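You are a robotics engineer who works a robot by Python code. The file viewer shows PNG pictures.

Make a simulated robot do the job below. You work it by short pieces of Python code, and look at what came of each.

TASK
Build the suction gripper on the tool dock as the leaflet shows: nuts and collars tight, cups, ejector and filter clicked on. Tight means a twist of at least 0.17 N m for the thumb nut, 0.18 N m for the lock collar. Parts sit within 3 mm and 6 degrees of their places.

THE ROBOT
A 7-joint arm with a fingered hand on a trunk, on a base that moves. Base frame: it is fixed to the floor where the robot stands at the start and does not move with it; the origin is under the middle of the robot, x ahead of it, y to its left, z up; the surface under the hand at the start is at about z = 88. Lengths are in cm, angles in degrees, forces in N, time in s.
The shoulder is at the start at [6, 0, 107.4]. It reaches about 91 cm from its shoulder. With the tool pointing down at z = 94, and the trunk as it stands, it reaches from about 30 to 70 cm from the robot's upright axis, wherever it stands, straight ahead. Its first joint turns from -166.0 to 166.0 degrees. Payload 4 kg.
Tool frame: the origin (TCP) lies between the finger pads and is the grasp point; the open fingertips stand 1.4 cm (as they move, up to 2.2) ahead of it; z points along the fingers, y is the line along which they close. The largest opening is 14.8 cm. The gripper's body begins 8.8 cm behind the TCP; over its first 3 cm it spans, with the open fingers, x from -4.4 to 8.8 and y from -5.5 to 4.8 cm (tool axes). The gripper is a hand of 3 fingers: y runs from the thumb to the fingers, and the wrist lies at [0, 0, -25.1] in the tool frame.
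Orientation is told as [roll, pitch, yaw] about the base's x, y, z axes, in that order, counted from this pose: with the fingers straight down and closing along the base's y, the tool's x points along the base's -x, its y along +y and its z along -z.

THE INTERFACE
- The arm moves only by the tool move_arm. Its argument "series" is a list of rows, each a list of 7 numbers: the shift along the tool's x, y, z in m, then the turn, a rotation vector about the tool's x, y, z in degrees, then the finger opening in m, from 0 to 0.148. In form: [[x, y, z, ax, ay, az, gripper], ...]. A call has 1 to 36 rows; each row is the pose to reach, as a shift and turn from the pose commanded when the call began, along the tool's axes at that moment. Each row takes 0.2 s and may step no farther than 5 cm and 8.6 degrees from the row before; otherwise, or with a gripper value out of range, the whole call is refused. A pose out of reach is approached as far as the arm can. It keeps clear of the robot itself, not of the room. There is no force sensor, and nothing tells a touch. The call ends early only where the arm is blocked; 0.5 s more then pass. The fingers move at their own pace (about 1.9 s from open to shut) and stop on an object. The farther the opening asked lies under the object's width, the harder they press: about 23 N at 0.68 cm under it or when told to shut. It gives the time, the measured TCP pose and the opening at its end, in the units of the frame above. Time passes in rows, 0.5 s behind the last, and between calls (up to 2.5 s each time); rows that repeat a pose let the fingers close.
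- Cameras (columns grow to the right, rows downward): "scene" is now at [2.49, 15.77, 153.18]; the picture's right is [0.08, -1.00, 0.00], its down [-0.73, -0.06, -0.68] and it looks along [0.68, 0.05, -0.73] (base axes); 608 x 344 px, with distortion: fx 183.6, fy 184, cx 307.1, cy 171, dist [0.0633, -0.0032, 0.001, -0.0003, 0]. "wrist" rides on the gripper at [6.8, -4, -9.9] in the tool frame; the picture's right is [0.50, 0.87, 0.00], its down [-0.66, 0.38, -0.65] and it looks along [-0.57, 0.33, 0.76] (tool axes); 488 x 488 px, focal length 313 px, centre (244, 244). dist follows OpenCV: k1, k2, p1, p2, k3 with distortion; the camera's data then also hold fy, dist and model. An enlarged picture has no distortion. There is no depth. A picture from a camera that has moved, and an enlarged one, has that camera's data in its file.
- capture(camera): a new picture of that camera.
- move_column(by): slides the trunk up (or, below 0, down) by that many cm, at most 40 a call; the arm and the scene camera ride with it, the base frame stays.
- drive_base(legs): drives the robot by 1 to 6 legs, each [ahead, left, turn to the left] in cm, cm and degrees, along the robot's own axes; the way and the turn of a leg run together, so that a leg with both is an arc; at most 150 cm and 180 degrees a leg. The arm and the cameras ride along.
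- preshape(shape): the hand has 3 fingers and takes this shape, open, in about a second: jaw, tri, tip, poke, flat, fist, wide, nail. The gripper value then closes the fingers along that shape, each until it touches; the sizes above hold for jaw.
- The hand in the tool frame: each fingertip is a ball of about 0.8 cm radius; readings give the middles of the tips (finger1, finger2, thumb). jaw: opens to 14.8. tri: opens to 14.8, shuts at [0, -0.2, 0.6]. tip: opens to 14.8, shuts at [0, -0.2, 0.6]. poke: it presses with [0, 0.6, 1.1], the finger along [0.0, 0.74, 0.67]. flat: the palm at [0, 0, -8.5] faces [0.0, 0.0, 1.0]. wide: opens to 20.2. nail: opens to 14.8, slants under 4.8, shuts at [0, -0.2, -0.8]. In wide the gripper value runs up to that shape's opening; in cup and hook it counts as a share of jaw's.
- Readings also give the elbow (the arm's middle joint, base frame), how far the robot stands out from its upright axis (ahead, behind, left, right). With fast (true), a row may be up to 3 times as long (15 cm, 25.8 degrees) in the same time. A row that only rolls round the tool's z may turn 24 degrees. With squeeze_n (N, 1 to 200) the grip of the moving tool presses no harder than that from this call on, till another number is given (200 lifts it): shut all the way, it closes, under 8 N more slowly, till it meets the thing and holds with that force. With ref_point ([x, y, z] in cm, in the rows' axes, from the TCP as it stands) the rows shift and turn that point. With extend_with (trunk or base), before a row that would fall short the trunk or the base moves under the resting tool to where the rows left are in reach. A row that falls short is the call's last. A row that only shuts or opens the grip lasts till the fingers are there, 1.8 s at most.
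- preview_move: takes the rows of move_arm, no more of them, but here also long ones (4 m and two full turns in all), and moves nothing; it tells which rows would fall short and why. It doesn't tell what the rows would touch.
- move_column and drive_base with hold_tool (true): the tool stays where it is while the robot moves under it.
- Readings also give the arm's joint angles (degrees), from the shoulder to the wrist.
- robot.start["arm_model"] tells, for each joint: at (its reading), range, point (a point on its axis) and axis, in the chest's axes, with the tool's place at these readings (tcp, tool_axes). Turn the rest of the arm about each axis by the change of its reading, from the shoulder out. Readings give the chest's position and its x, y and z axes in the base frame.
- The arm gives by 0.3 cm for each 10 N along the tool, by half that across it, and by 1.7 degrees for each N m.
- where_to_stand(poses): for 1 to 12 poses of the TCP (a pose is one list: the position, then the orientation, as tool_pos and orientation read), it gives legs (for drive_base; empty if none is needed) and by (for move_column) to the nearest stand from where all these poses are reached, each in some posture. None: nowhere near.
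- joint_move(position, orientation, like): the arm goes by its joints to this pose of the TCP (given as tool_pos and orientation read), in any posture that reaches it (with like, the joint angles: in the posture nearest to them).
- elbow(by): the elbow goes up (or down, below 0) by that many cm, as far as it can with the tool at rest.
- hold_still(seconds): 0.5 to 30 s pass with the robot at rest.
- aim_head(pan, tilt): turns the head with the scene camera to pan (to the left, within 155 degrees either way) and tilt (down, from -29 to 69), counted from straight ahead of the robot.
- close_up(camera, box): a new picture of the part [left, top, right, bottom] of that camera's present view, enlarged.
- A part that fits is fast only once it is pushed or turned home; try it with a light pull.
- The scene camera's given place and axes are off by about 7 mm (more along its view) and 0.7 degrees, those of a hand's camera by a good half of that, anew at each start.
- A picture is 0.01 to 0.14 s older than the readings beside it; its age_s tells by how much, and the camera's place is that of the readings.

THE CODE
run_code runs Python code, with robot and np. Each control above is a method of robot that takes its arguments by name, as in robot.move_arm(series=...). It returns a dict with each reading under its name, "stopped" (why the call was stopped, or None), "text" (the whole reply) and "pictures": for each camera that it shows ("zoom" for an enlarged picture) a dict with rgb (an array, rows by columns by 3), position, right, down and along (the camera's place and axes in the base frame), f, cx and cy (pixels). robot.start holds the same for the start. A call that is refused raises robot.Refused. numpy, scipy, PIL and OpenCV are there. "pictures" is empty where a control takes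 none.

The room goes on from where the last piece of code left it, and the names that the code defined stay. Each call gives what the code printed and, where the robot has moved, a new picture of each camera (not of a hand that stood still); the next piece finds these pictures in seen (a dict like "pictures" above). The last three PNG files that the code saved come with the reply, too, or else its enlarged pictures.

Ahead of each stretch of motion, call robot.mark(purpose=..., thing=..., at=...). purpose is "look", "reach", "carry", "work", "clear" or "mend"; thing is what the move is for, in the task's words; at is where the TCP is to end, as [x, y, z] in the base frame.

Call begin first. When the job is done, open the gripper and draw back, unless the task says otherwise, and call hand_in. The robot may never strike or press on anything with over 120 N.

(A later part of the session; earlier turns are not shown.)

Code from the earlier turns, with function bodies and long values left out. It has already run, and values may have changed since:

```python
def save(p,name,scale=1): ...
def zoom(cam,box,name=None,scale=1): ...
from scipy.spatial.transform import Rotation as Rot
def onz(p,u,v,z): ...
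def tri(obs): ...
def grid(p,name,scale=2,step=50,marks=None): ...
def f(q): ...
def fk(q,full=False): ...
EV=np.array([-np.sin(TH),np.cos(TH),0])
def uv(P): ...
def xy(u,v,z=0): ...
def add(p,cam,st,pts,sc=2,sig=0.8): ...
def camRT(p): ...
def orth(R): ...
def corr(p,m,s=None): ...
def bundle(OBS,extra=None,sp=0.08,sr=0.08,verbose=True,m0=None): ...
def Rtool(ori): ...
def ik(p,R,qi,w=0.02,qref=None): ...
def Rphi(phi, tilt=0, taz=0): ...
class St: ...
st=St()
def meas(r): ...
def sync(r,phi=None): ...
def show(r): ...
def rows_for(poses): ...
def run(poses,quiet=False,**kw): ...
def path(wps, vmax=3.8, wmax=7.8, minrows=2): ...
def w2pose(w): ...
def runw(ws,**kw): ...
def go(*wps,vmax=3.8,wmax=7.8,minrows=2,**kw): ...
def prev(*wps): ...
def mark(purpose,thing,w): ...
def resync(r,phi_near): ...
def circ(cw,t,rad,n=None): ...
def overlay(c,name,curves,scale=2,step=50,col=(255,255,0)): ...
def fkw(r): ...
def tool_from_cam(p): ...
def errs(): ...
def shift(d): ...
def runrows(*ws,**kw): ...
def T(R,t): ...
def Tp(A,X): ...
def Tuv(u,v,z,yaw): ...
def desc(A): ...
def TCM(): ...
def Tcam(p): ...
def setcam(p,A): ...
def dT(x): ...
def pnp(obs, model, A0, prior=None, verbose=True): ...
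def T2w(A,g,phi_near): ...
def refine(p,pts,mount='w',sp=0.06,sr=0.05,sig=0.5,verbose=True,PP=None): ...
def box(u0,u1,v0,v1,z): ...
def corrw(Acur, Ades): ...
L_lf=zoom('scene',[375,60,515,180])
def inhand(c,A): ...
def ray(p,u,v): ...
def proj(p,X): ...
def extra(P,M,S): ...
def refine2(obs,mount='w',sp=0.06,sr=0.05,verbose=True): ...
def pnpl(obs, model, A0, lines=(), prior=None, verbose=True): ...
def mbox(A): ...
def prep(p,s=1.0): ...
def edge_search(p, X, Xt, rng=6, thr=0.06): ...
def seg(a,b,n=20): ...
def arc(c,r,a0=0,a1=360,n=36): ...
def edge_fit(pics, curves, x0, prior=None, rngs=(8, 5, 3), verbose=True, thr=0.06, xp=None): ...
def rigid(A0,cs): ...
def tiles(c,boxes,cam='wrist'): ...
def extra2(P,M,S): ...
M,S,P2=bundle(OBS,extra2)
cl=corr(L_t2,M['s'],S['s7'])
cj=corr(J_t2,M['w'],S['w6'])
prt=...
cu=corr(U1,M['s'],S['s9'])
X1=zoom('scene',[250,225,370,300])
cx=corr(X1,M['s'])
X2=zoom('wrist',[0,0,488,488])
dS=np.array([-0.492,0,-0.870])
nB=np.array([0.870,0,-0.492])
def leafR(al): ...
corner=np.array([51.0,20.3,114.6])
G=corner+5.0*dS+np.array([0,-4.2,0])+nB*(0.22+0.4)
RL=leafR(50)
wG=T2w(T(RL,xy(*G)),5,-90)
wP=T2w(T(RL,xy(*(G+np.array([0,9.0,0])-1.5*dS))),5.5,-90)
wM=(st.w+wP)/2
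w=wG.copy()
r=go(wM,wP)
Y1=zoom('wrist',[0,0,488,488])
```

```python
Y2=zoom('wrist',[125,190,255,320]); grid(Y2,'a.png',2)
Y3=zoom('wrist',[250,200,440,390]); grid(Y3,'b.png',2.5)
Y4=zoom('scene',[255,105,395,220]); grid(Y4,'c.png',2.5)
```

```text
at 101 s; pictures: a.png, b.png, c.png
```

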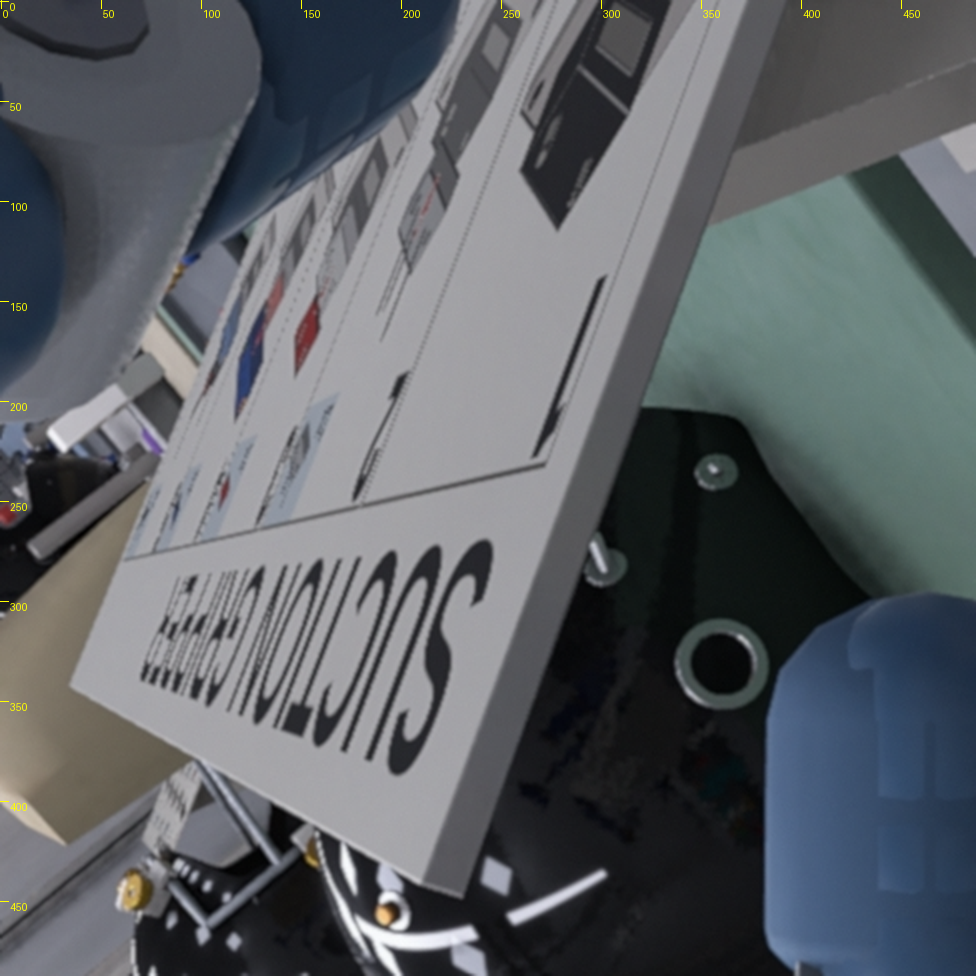

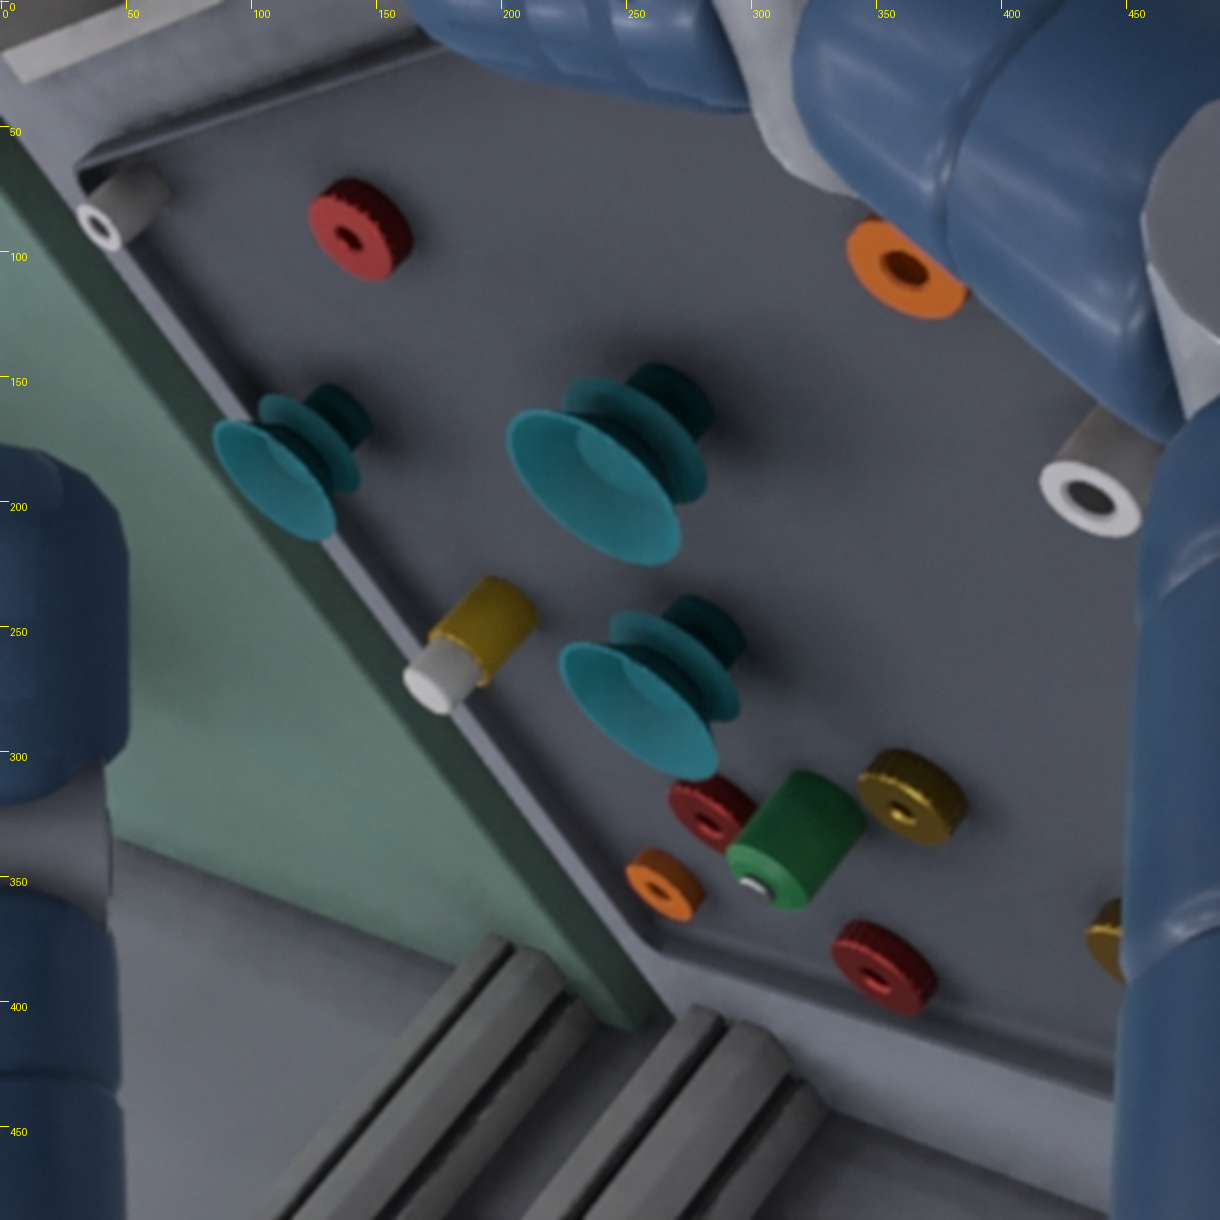

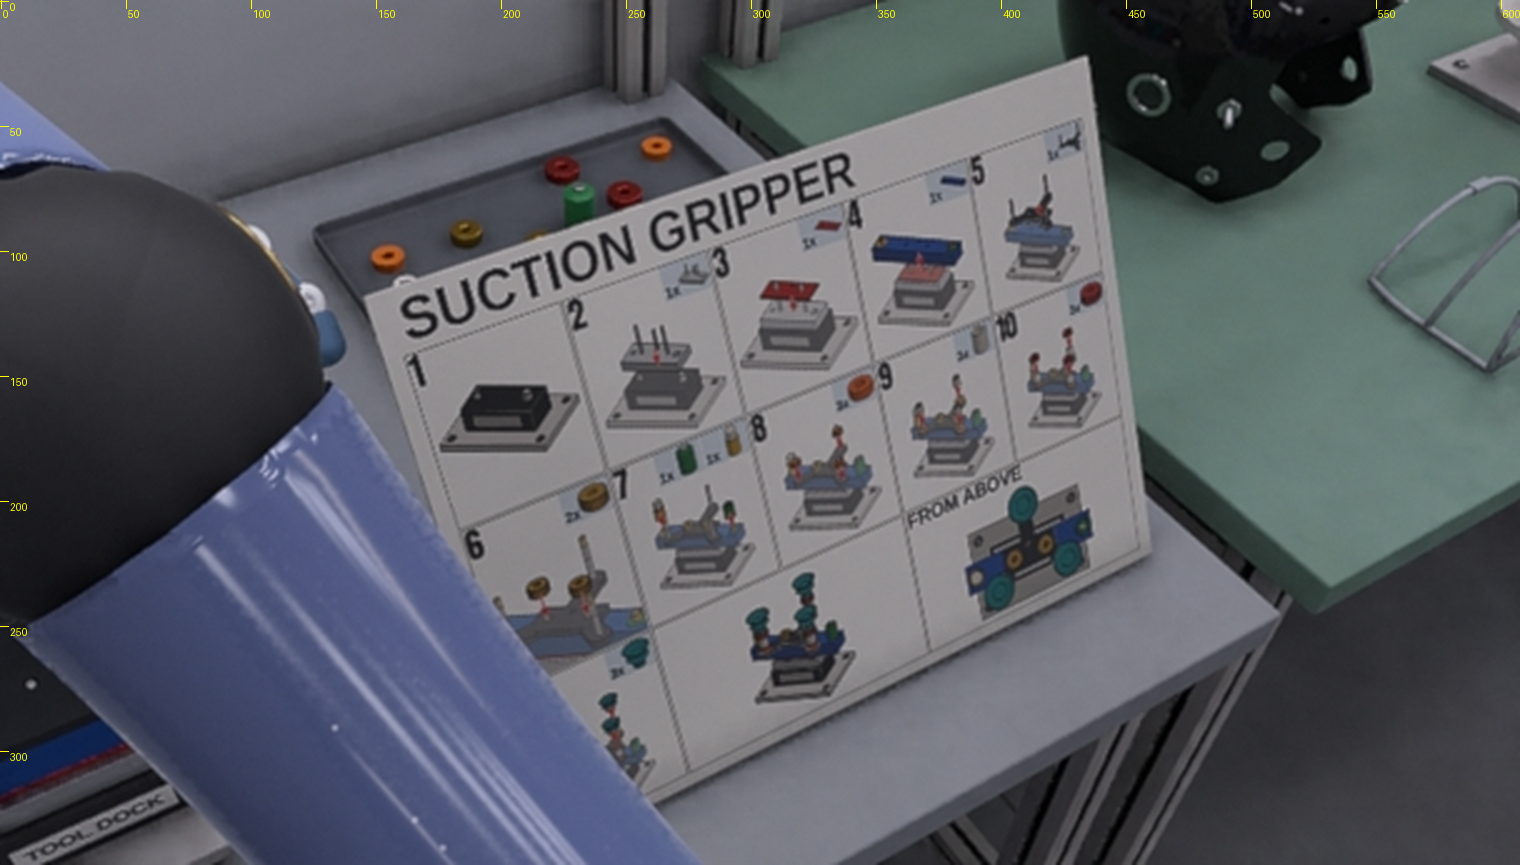

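```python
y1,y2,y3=[corr(p,M['w']) for p in (Y1,Y2,Y3)]; y4=corr(Y4,M['s']); cf=corr(L_lf,M['s'],S['s7'])
def onv(c,X,Y,v,sc=2):
    o,d=ray(c,X/sc-.5,Y/sc-.5); return uv(o+d*(v-o@EV)/(d@EV))
def tr(*obs):
    X,e=tri([(c,X/s-.5,Y/s-.5) for c,X,Y,s in obs]); return uv(X).round(2),np.round(e,2)
TLf=tr((y2,422,886,2),(y4,362,296,2.5),(cf,657,219,2.5)); print('TL',TLf)
print('TR',tr((y2,70,686,2),(y4,1088,56,2.5),(cf,1120,67,2.5)))
v0=TLf[0][1]
for X,Y in [(422,886),(463,897),(745,2),(783,2)]: print(onv(y2,X,Y,v0).round(2))
for X,Y in [(586,2),(597,2)]: print(onv(y1,X,Y,v0+.1).round(2))
print('foot',uv(onz(y1,929/2,249/2,88.55)).round(1),'wedge',uv(onz(y1,755/2,300/2,88.55)).round(1),onv(y2,735,150,12.2).round(1),onv(y2,975,62,12.2).round(1))
print('cage',uv(onz(y4,1370/2.5,281/2.5,88.6)).round(1),uv(onz(y4,1490/2.5,371/2.5,88.6)).round(1),'helmet',uv(onz(y4,1218/2.5,203/2.5,88.4)).round(1))
print('greenFL',tr((y4,1330,588,2.5),(y1,336,242,2),(cu,853,638,2.5)),'ourFR',tr((y4,1283,615,2.5),(y1,343,220,2),(cu,815,661,2.5)))
yy=dict(slv3=(99,227),col1=(349,238),ring2=(905,268),slv2=(1091,498),cup3=(274,479),cup1=(594,487),cup2=(638,711),filt=(427,691),col3=(709,823),ejec=(753,886),nut2=(903,813),ring3=(659,890),col2=(877,978))
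y4p=dict(ring1=(388,255),nut1=(466,229),col2=(563,165),col3=(625,190),ejec=(580,188),ring3=(656,145))
SP={}
for n,(a,b) in prt.items():
    ob=[]
    if a: ob.append((cl,*a,2))
    if b: ob.append((cj,*b,2.5))
    if n in yy: ob.append((y3,*yy[n],2.5))
    if n in y4p: ob.append((y4,*y4p[n],2.5))
    SP[n],e=tr(*ob); print(n,SP[n],e)
```

```text
TL (array([ 51.09,  20.37, 114.7 ]), array([0.17, 0.06, 0.19]))
TR (array([ 50.84, -21.84, 114.61]), array([0.16, 0.06, 0.11]))
[ 51.26  20.37 114.7 ]
[ 51.51  20.37 114.54]
[ 47.91  20.37 108.93]
[ 48.08  20.37 108.68]
[41.08 20.47 97.27]
[41.24 20.47 96.87]
foot [55.4 20.5 88.6] wedge [54.3 12.2 88.6] [ 49.1  12.2 106.5] [ 50.   12.2 103.5]
cage [ 47.1 -55.   88.6] [ 36.1 -54.1  88.6] helmet [ 60.1 -52.9  88.4]
greenFL (array([ 28.72, -29.85,  87.78]), array([0.2 , 0.23, 0.13])) ourFR (array([ 28.65, -25.61,  87.68]), array([0.05, 0.04, 0.08]))
ring1 [85.7   7.56 89.38] [0.05 0.05 0.01]
ring2 [65.15  7.5  89.5 ] [0.03 0.05 0.08]
ring3 [ 88.48 -17.53  89.34] [0.07 0.08 0.02]
nut1 [85.56  1.15 89.56] [0.08 0.05 0.04]
nut2 [80.04 -1.1  90.84] [0.03 0.03]
slv1 [80.34  8.17 90.72] [0.03 0.03]
slv2 [69.42 10.14 91.25] [0.07 0.07]
slv3 [ 59.46 -18.05  90.97] [0.09 0.09]
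col1 [62.29 -9.01 89.47] [0.04 0.03 0.07]
col2 [89.59 -9.38 89.46] [0.06 0.17 0.22 0.06]
col3 [ 84.14 -12.05  89.44] [0.13 0.15 0.05]
ejec [82.99 -7.4  91.95] [0.08 0.09 0.1 ]
filt [ 76.11 -15.01  92.83] [0.03 0.09 0.11]
cup1 [68.57 -2.1  92.06] [0.08 0.08 0.15]
cup2 [71.56  0.77 96.15] [0.01 0.01]
cup3 [ 68.49 -16.35  92.07] [0.   0.08 0.08]
at 101 s; pictures: none, as the robot has not moved
```

```python
wG=wG.copy(); wG[1]=16.6; wG[0]+=0.1; wG[4]=5.5
ws=path([wG],vmax=3); w=wG.copy(); w[4]=0
r=runw(ws+[wG,w,w,w],squeeze_n=15)
Z0=zoom('scene',[255,105,395,220]); Zw0=robot.capture(camera='wrist')['pictures']['wrist']
mark('work','leaflet stand, to get at the small parts',(wG[0],wG[1]-30,wG[2]))
w1=w.copy(); w1[1]-=0.4; w2=w.copy(); w2[1]-=0.9; w3=w.copy(); w3[1]-=1.2
r=runw([w1,w2,w3]); e=errs()
Z1=zoom('scene',[255,105,395,220]); grid(Z0,'a.png',2); grid(Z1,'b.png',2); grid(Zw0,'c.png',1)
```

```text
t 105.0 tcp [ 49.09  16.72 109.83] cmd [ 49.18  16.6  109.94] err [-0.08  0.12 -0.11] [-0.   -0.29 -0.01] open 0.56 tips [[0.47, 0.22, 0.57], [-0.61, 0.28, 0.55], [-0.05, -1.1, 0.39]] 
  q [-24.6, 30.0, -20.2, 82.6, -28.2, 98.5, -3.3] elbow [ 27.  30. 135.] chest [  2.66  23.5  107.23] stopped None
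t 105.9 tcp [ 49.32  15.51 109.91] cmd [ 49.18  15.4  109.94] err [ 0.14  0.11 -0.03] [ 0.06 -0.11 -0.22] open 0.56 tips [[0.47, 0.22, 0.57], [-0.61, 0.28, 0.55], [-0.05, -1.1, 0.39]] 
  q [-23.5, 29.7, -20.6, 82.9, -28.8, 97.6, -4.4] elbow [ 27.  30. 135.] chest [  2.67  23.51 107.24] stopped None
   tool [ 0.14  0.11 -0.03  0.08 -0.1  -0.22]
   cam [ 0.11  0.09 -0.    0.08 -0.14 -0.21]
   fk [ 0.08  0.16  0.03  0.06 -0.16 -0.16]
at 106 s; pictures: scene, wrist, a.png, b.png, c.png
```

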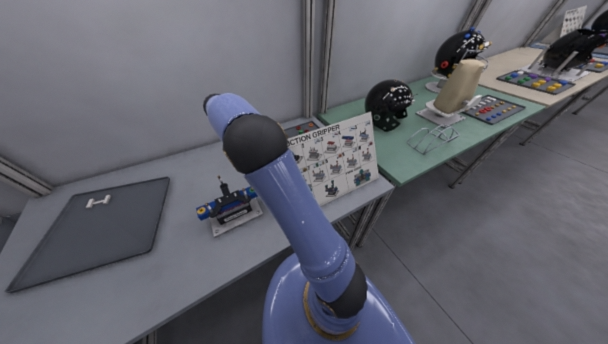

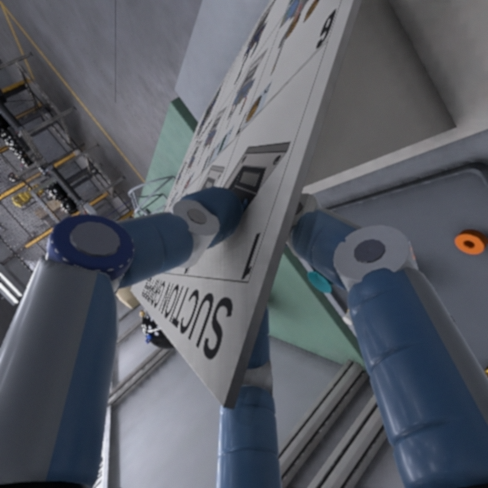

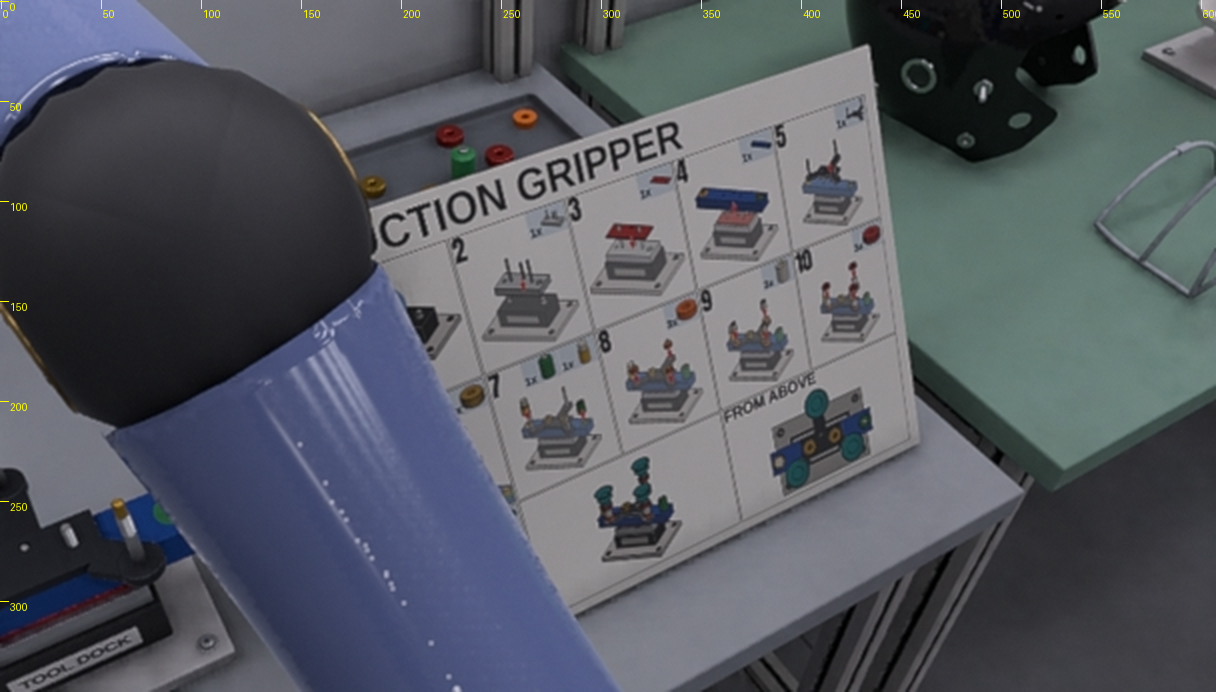

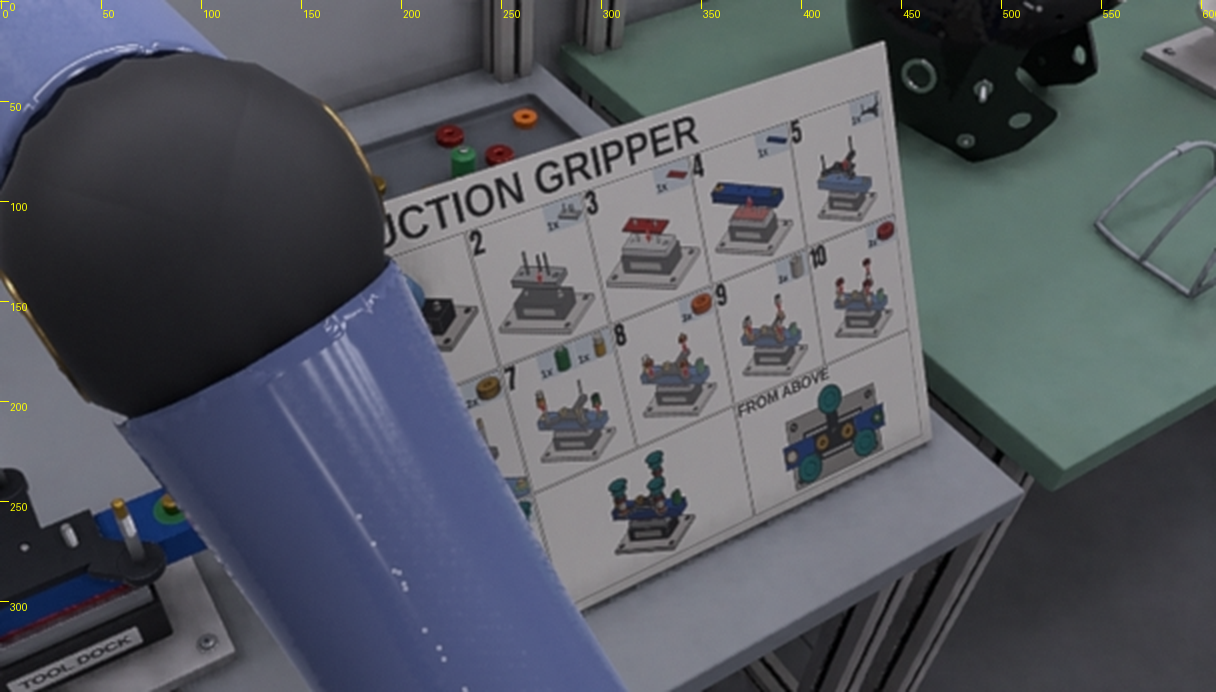

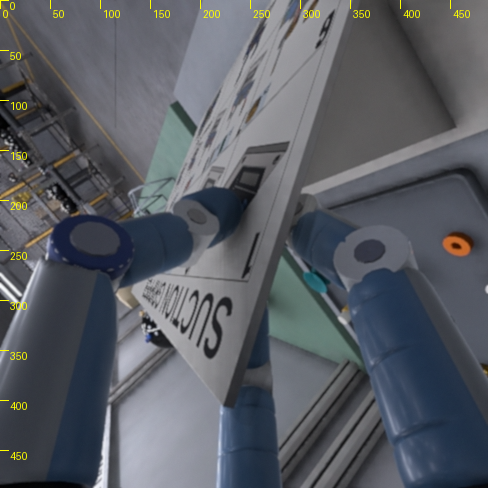

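```python
w=st.w.copy(); w[1]=16.6-13.5
r=go(w,vmax=1.0); e=errs()
Z1=zoom('scene',[290,90,460,225]); grid(Z1,'a.png',2.5)
```

```text
t 109.1 tcp [ 49.05   4.74 110.72] cmd [ 49.18   3.1  109.94] err [-0.13  1.64  0.78] [ 0.03 -0.45  0.1 ] open 0.67 tips [[0.43, 0.03, 0.51], [-0.48, 0.04, 0.26], [-0.05, -1.24, 0.52]] 
  q [-13.1, 28.7, -23.9, 83.9, -32.8, 89.0, -14.6] elbow [ 27.  26. 135.] chest [  2.45  23.93 107.24] stopped None
   tool [-0.13  1.64  0.78  0.11 -0.44  0.1 ]
   cam [-0.11  1.51  0.88  0.18 -0.47  0.04]
   fk [-0.1   1.68  0.76  0.15 -0.38  0.09]
at 109 s; pictures: scene, wrist, a.png
```

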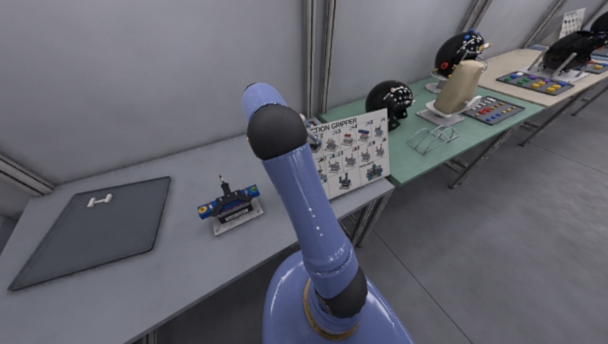

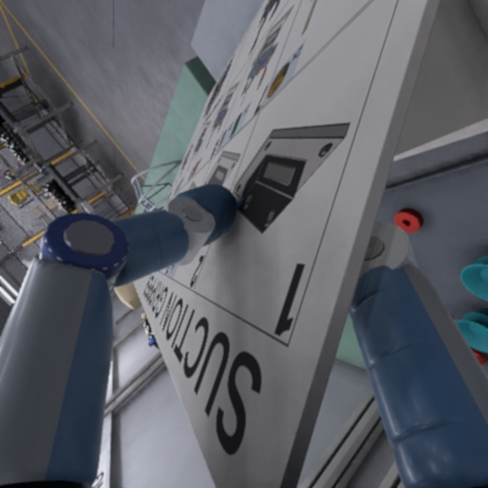

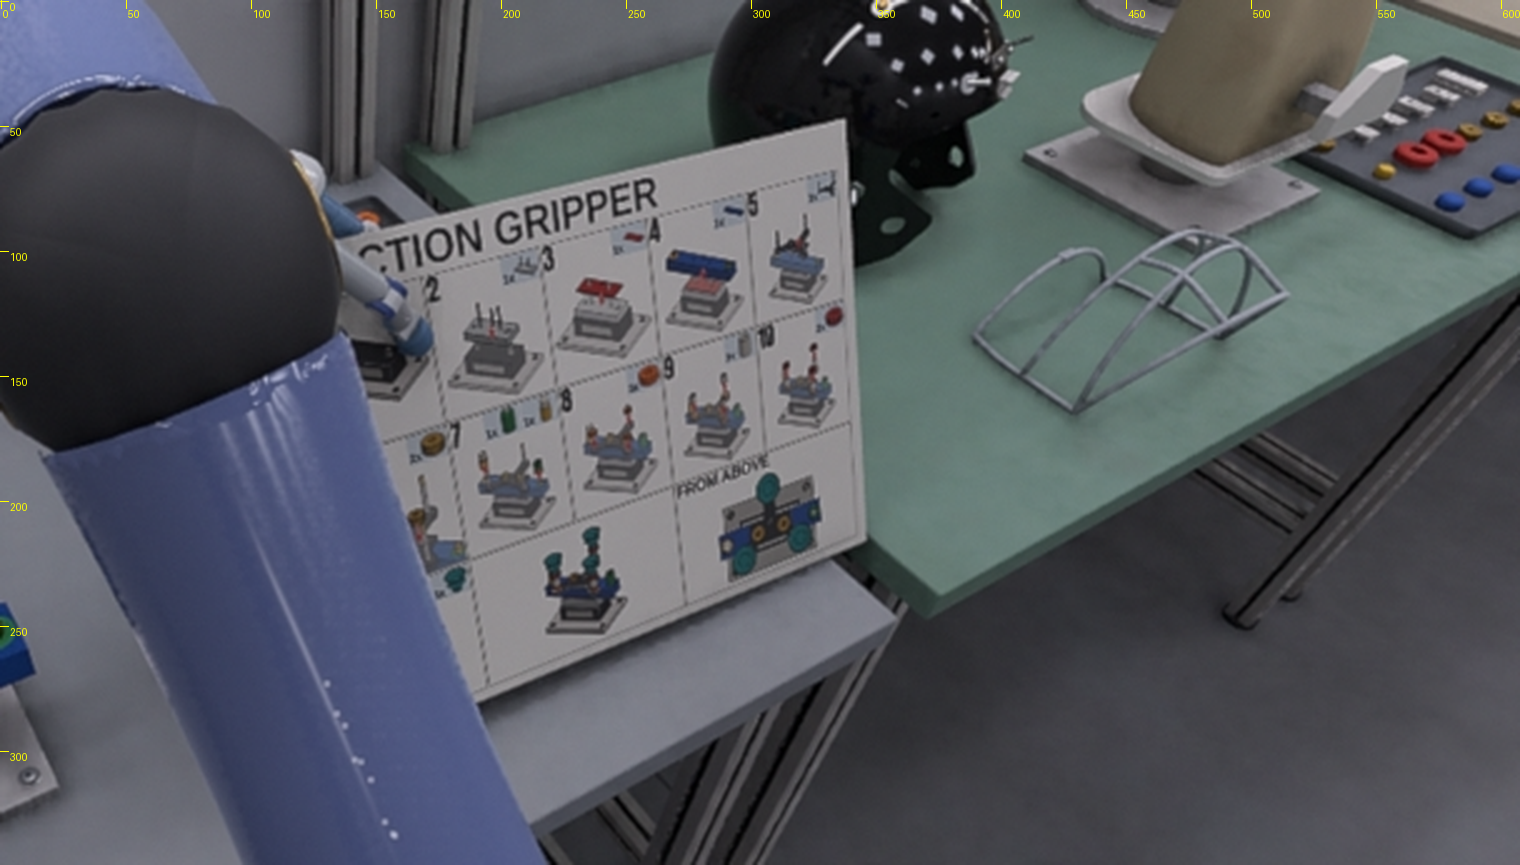

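```python
LF=dict(TL=(51.2,20.4,114.7),TR=(51.2,-21.8,114.7),BR=(36.0,-21.8,88.6),BL=(36.0,20.4,88.6),FTL=(55.4,20.4,88.55),FTR=(55.4,-21.8,88.55))
LF={k:np.array(v)-[45,-0.7,88.3] for k,v in LF.items()}
z1=corr(Z1,M['s']); wz=corr(zoom('wrist',[0,0,488,488]),M['w']); grid(wz,'a.png',2)
s2=2/2.5
AL=pnpl([(z1,dict(TR=(846*s2,120*s2),BR=(866*s2,540*s2))),(wz,dict(TR=(279,567)))],LF,Tuv(45,-9,88.3,0),[(z1,[LF['TL'],LF['TR']],[(345*s2,240*s2)]),(z1,[LF['BL'],LF['BR']],[(482*s2,705*s2)]),(wz,[LF['TL'],LF['BL']],[(860,2),(566,975)]),(wz,[LF['TL'],LF['TR']],[(432,975)])])
print(desc(AL)); 
for n in LF: print(n,uv(Tp(AL,LF[n])).round(2))
```

```text
pnp res [-2.2, 0.0, -1.3, 0.7, -2.2, -0.8, 1.2, 1.1, 0.6, -0.2, -0.4]
pos [44.739 -7.791 89.103] yaw -2.06 zaxis tilt(u,v) [-0.12 -3.57]
TL [ 51.64  11.39 116.77]
TR [ 50.12 -30.7  114.14]
BR [ 34.99 -28.53  88.09]
BL [36.5  13.56 90.72]
FTL [55.89 12.86 90.67]
FTR [ 54.37 -29.23  88.04]
at 109 s; pictures: a.png
```

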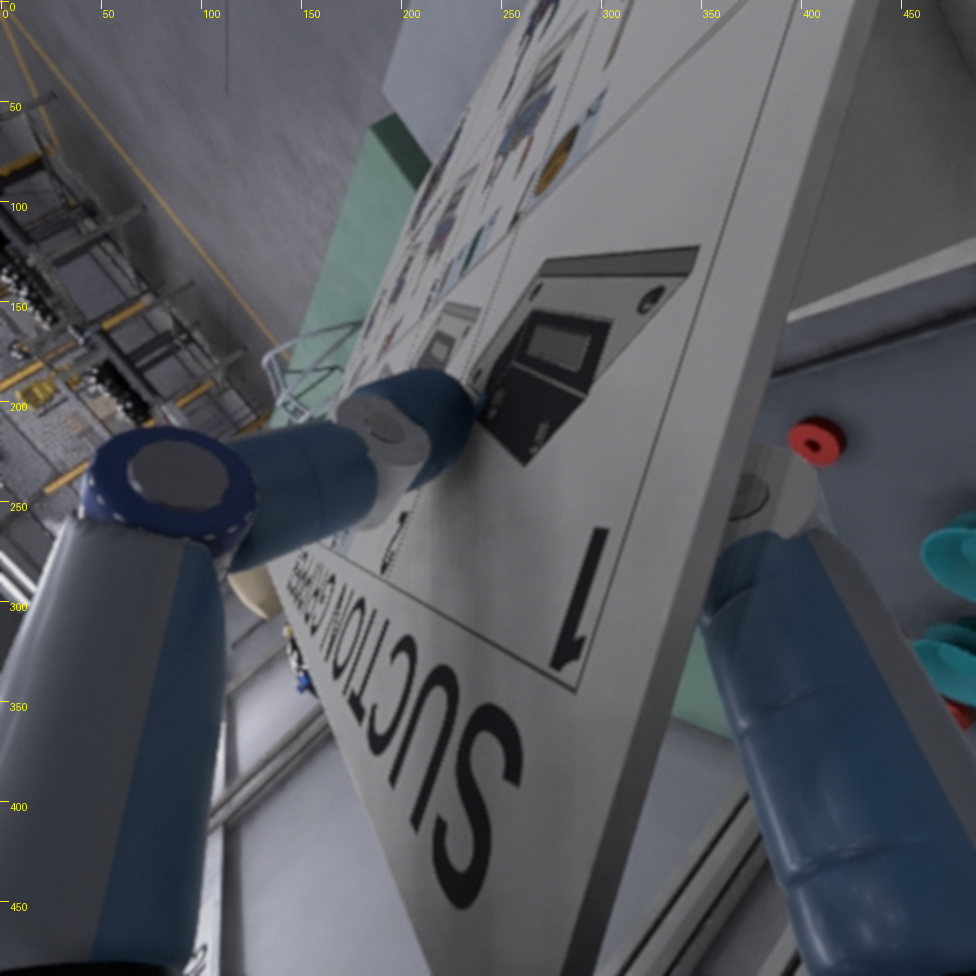

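```python
Tact=Tcam(wz)@np.linalg.inv(TCM()); HL=np.linalg.inv(Tact)@AL; print(Tp(HL,LF['TL']).round(2))
A1=Tuv(44.9,-5.6,88.33,-1.5)
w=T2w(A1@np.linalg.inv(HL),0,-79); print(w.round(2),T2w(Tact,0,-79).round(2))
mark('mend','leaflet stand',w)
wa=T2w(Tact,0,-79); wa[1]+=0.3
r=runw([(st.w+wa)/2,wa,wa+(w-wa)*0.35,wa+(w-wa)*0.7,w]); e=errs()
Z1=zoom('scene',[290,90,460,225]); grid(Z1,'a.png',2)
wz=corr(zoom('wrist',[0,0,488,488]),M['w']); grid(wz,'b.png',2)
Z2=zoom('scene',[350,155,420,205]); grid(Z2,'c.png',2)
```

```text
[ 1.08 -0.62 -9.29]
[ 49.14   8.17 109.23 -79.35   0.   -24.   -44.97] [ 49.07   4.61 110.82 -79.15   0.   -23.95 -41.37]
t 110.5 tcp [ 49.25   8.27 109.17] cmd [ 49.14   8.17 109.23] err [ 0.11  0.1  -0.06] [-0.05 -0.23 -0.07] open 0.54 tips [[0.57, 0.07, 0.51], [-0.61, 0.15, 0.48], [0.05, -1.17, 0.53]] 
  q [-18.8, 29.1, -23.0, 87.3, -34.2, 90.1, -6.7] elbow [ 28.  28. 135.] chest [  2.7   23.37 107.19] stopped None
   tool [ 0.11  0.1  -0.06 -0.01 -0.23 -0.07]
   cam [ 0.02  0.13  0.24  0.05 -0.23 -0.12]
   fk [ 0.09  0.07  0.04 -0.   -0.3  -0.09]
at 111 s; pictures: scene, wrist, a.png, b.png, c.png
```

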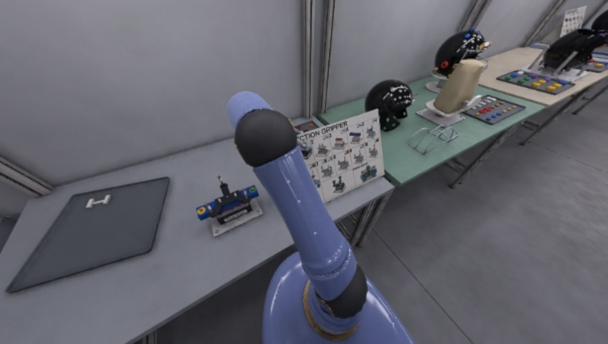

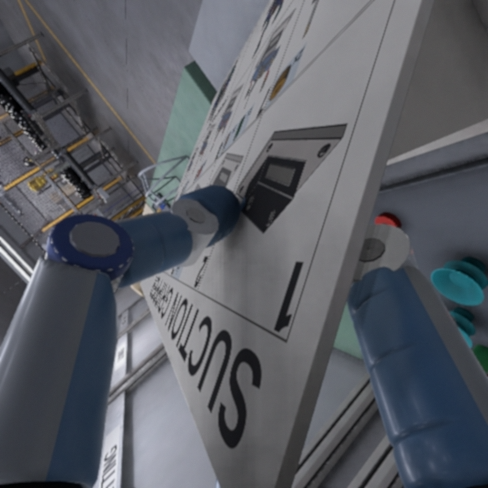

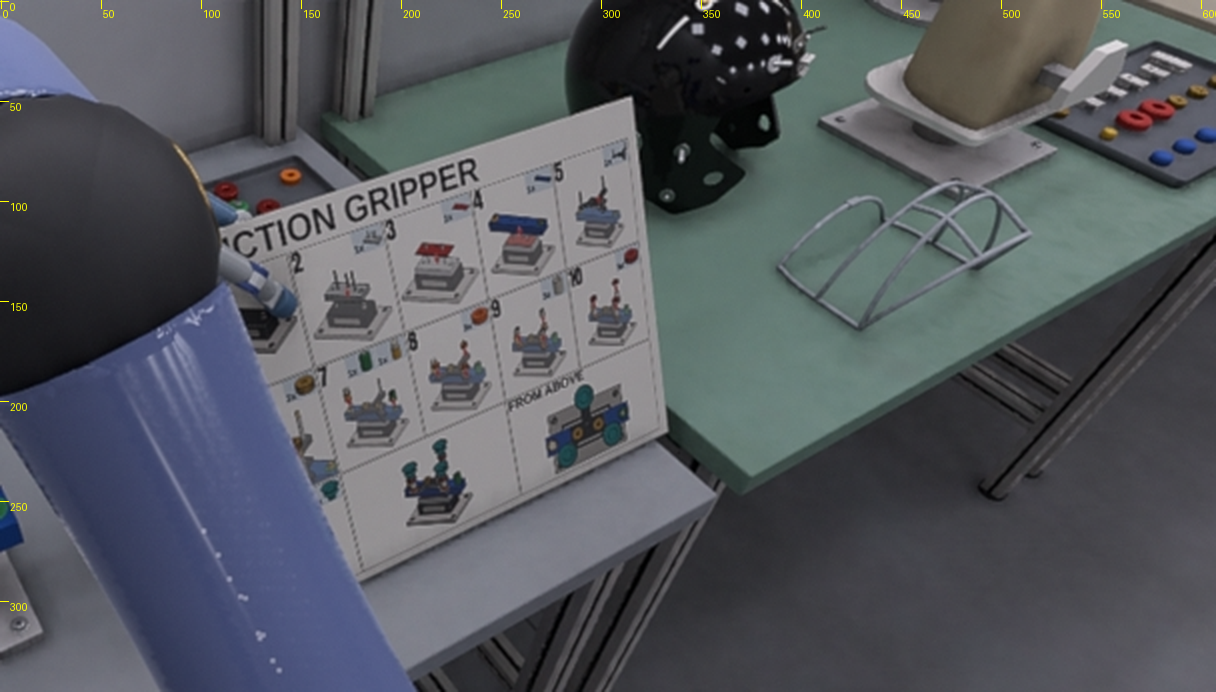

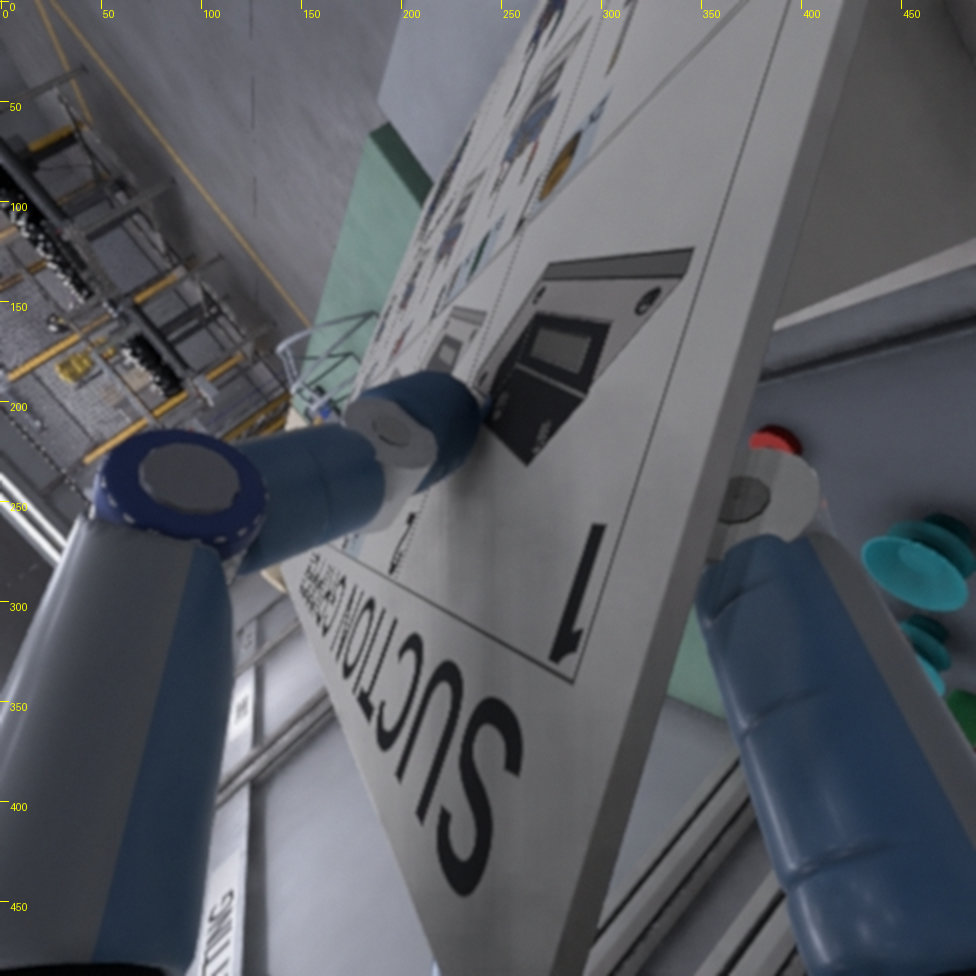

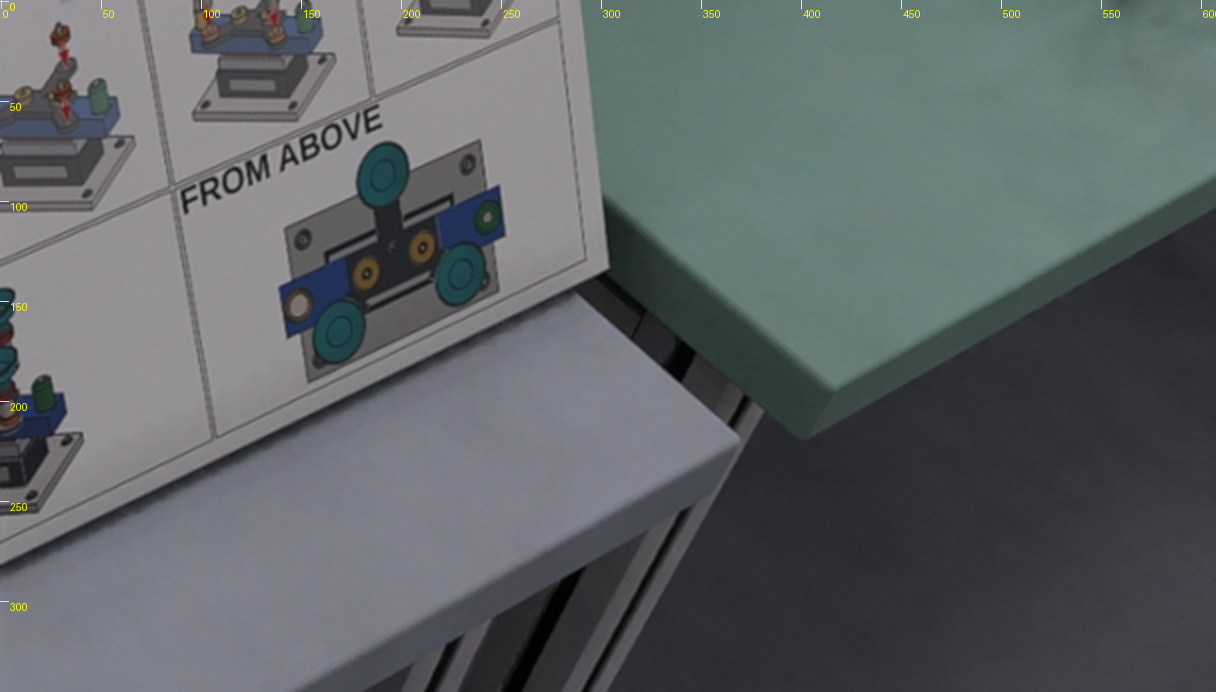

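```python
def rollw(w0,ang,piv,axis=(1,0,0)):
    p,R,g=w2pose(w0); Q=Rot.from_rotvec(xy(*axis)*ang,degrees=True).as_matrix(); c=xy(*piv)
    return T2w(T(Q@R,c+Q@(p-c)),w0[4],w0[3])
w0=st.w.copy(); mark('work','leaflet stand, to get at the small parts',(49,-14,109.3))
ws=[rollw(w0,-a,(45,15.5,88.3)) for a in (0.8,1.8,2.8,3.6,4.0)]; print(ws[-1].round(2))
r=runw(ws,squeeze_n=23); e=errs()
Z1=zoom('scene',[290,90,460,225]); grid(Z1,'a.png',2)
wz=corr(zoom('wrist',[0,0,488,488]),M['w']); grid(wz,'b.png',2)
Z2=zoom('scene',[350,155,420,205]); grid(Z2,'c.png',2)
```

```text
[ 49.14   9.65 109.69 -80.26   0.   -24.49 -48.72]
t 111.9 tcp [ 49.16   9.73 109.59] cmd [ 49.14   9.65 109.69] err [ 0.01  0.08 -0.1 ] [ 0.04  0.01 -0.08] open 0.53 tips [[0.57, 0.07, 0.51], [-0.61, 0.15, 0.48], [0.0, -1.07, 0.47]] 
  q [-21.7, 30.2, -23.1, 87.4, -36.2, 92.3, -3.2] elbow [ 28.  29. 135.] chest [  2.71  23.37 107.19] stopped None
   tool [ 0.01  0.08 -0.1   0.04  0.02 -0.08]
   cam [ 0.09  0.08 -0.13  0.05  0.01 -0.12]
   fk [ 0.14  0.08 -0.07 -0.06  0.05 -0.06]
at 112 s; pictures: scene, wrist, a.png, b.png, c.png
```

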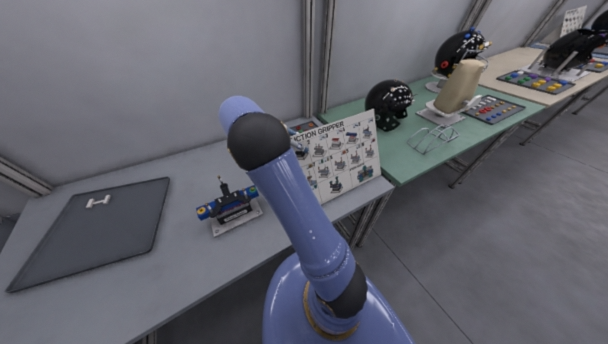

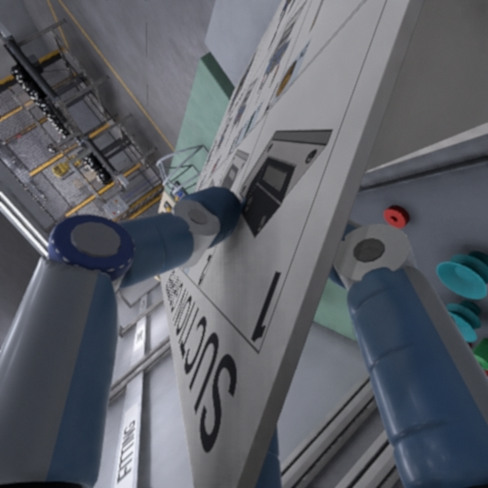

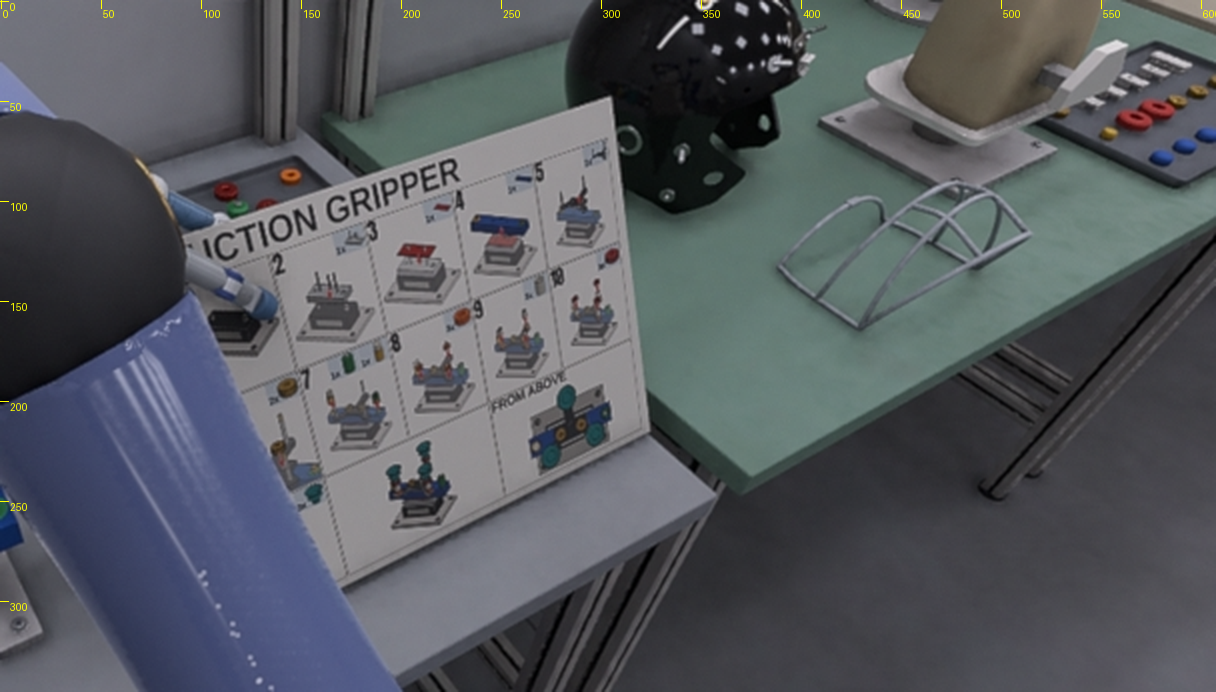

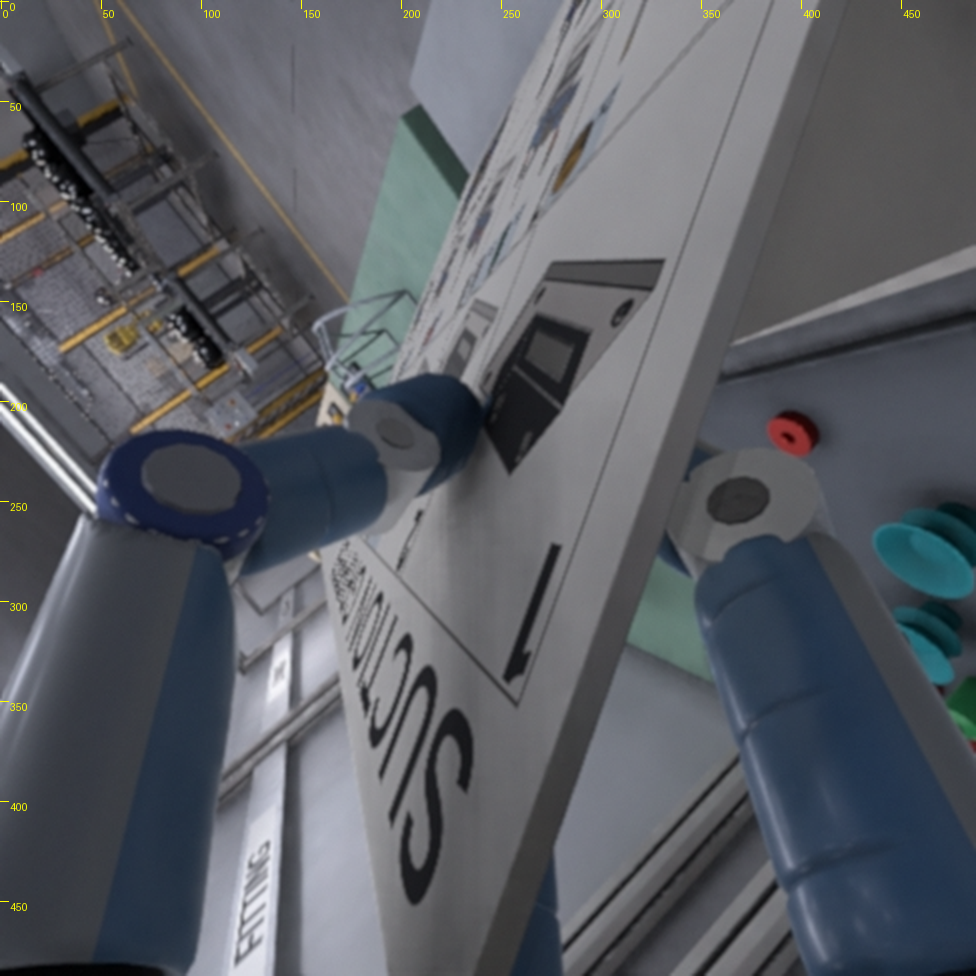

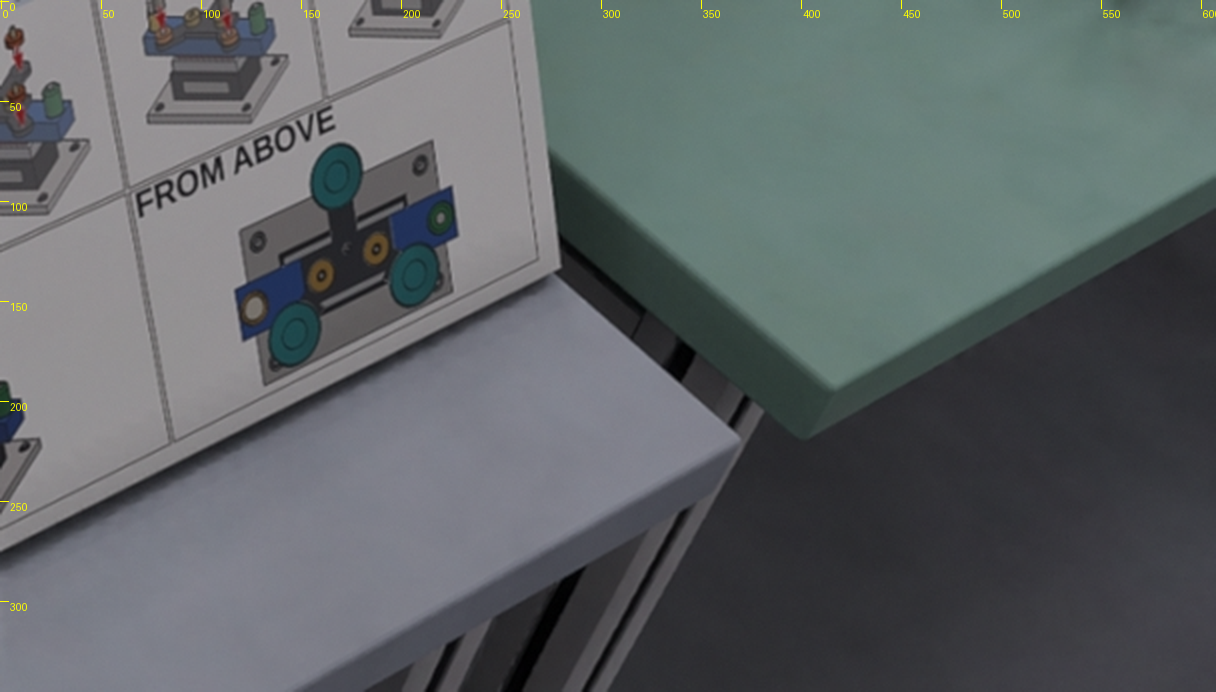

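```python
z1=corr(Z1,M['s']); z2=corr(Z2,M['s'])
AL=pnpl([(z1,dict(TR=(611,97))),(z2,dict(BR=(561,268)))],LF,Tuv(45,-4,88.3,0),[(z1,[LF['TL'],LF['TR']],[(195,233)]),(z1,[LF['BL'],LF['BR']],[(345,587)]),(wz,[LF['TL'],LF['BL']],[(810,2),(473,975)]),(wz,[LF['TL'],LF['TR']],[(388,975),(322,565)])],prior=[5,5,.1,.3,.3,5])
print(desc(AL)); 
for n in LF: print(n,uv(Tp(AL,LF[n])).round(2))
def leafpose(A,vrel,depth,al,g):
    # TCP for a pinch at vrel along the top edge (from the middle), depth down the slope
    p=np.array([LF['TL'][0],vrel,LF['TL'][2]])+depth*dS+0.55*nB
    z=-np.cos(np.radians(al))*np.array([0,1.,0])+np.sin(np.radians(al))*dS; R=orth(np.array([np.cross(nB,z),nB,z]).T)
    return T2w(A@T(R,p),g,-80)
print(st.w.round(2),leafpose(AL,14.4,6.2,42,0).round(2))
wps=[leafpose(AL,17,3.0,48,5.5),leafpose(AL,11,1.0,55,5.5),leafpose(AL,-10,1.0,57,5.5),leafpose(AL,-15.5,3.6,57,5.5)]
for w in wps: print(w.round(2))
prev(*wps); w=wps[-1].copy(); w[1]-=6; w[2]+=1.2; prev(*wps,w)
```

```text
pnp res [-1.1, -0.5, 0.6, -0.1, -0.5, -1.0, -0.6, 0.4, -0.1, -0.1, 0.1, -0.0, 1.0, 2.0, -0.5, 0.1]
pos [45.565 -4.087 88.401] yaw 0.66 zaxis tilt(u,v) [-0.15 -0.59]
TL [ 51.45  16.81 115.03]
TR [ 51.94 -25.39 114.6 ]
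BR [ 36.81 -25.29  88.46]
BL [36.32 16.9  88.89]
FTL [55.72 17.13 88.9 ]
FTR [ 56.21 -25.07  88.46]
[ 49.14   9.65 109.69 -80.26   0.   -24.49 -48.72] [ 48.97  10.14 109.29 -75.92   0.   -21.28 -49.4 ]
[ 50.51  12.73 112.11 -77.73   5.5  -23.15 -43.32]
[ 51.56   6.72 113.79 -79.76   5.5  -24.99 -36.16]
[ 51.8  -14.27 113.57 -80.33   5.5  -25.46 -34.11]
[ 50.59 -19.77 111.25 -80.33   5.5  -25.46 -34.11]
12 every row is in reach
fingertips at the last pose, as now bent (base frame): [[46.1, -28.1, 110.6], [46.4, -28.9, 111.0], [45.1, -28.3, 111.4]]
13 would fall short: row 13 (row 13: the arm is stretched; short by 1.2 cm and 0.0 degrees; the last pose is in reach with the trunk moved by 5.0 cm; with extend_with the robot looks for a place from which the rows are in reach)
fingertips at the last pose, as now bent (base frame): [[45.1, -34.0, 111.7], [45.3, -34.8, 112.2], [44.1, -34.2, 112.6]]
at 112 s; pictures: scene, wrist
```

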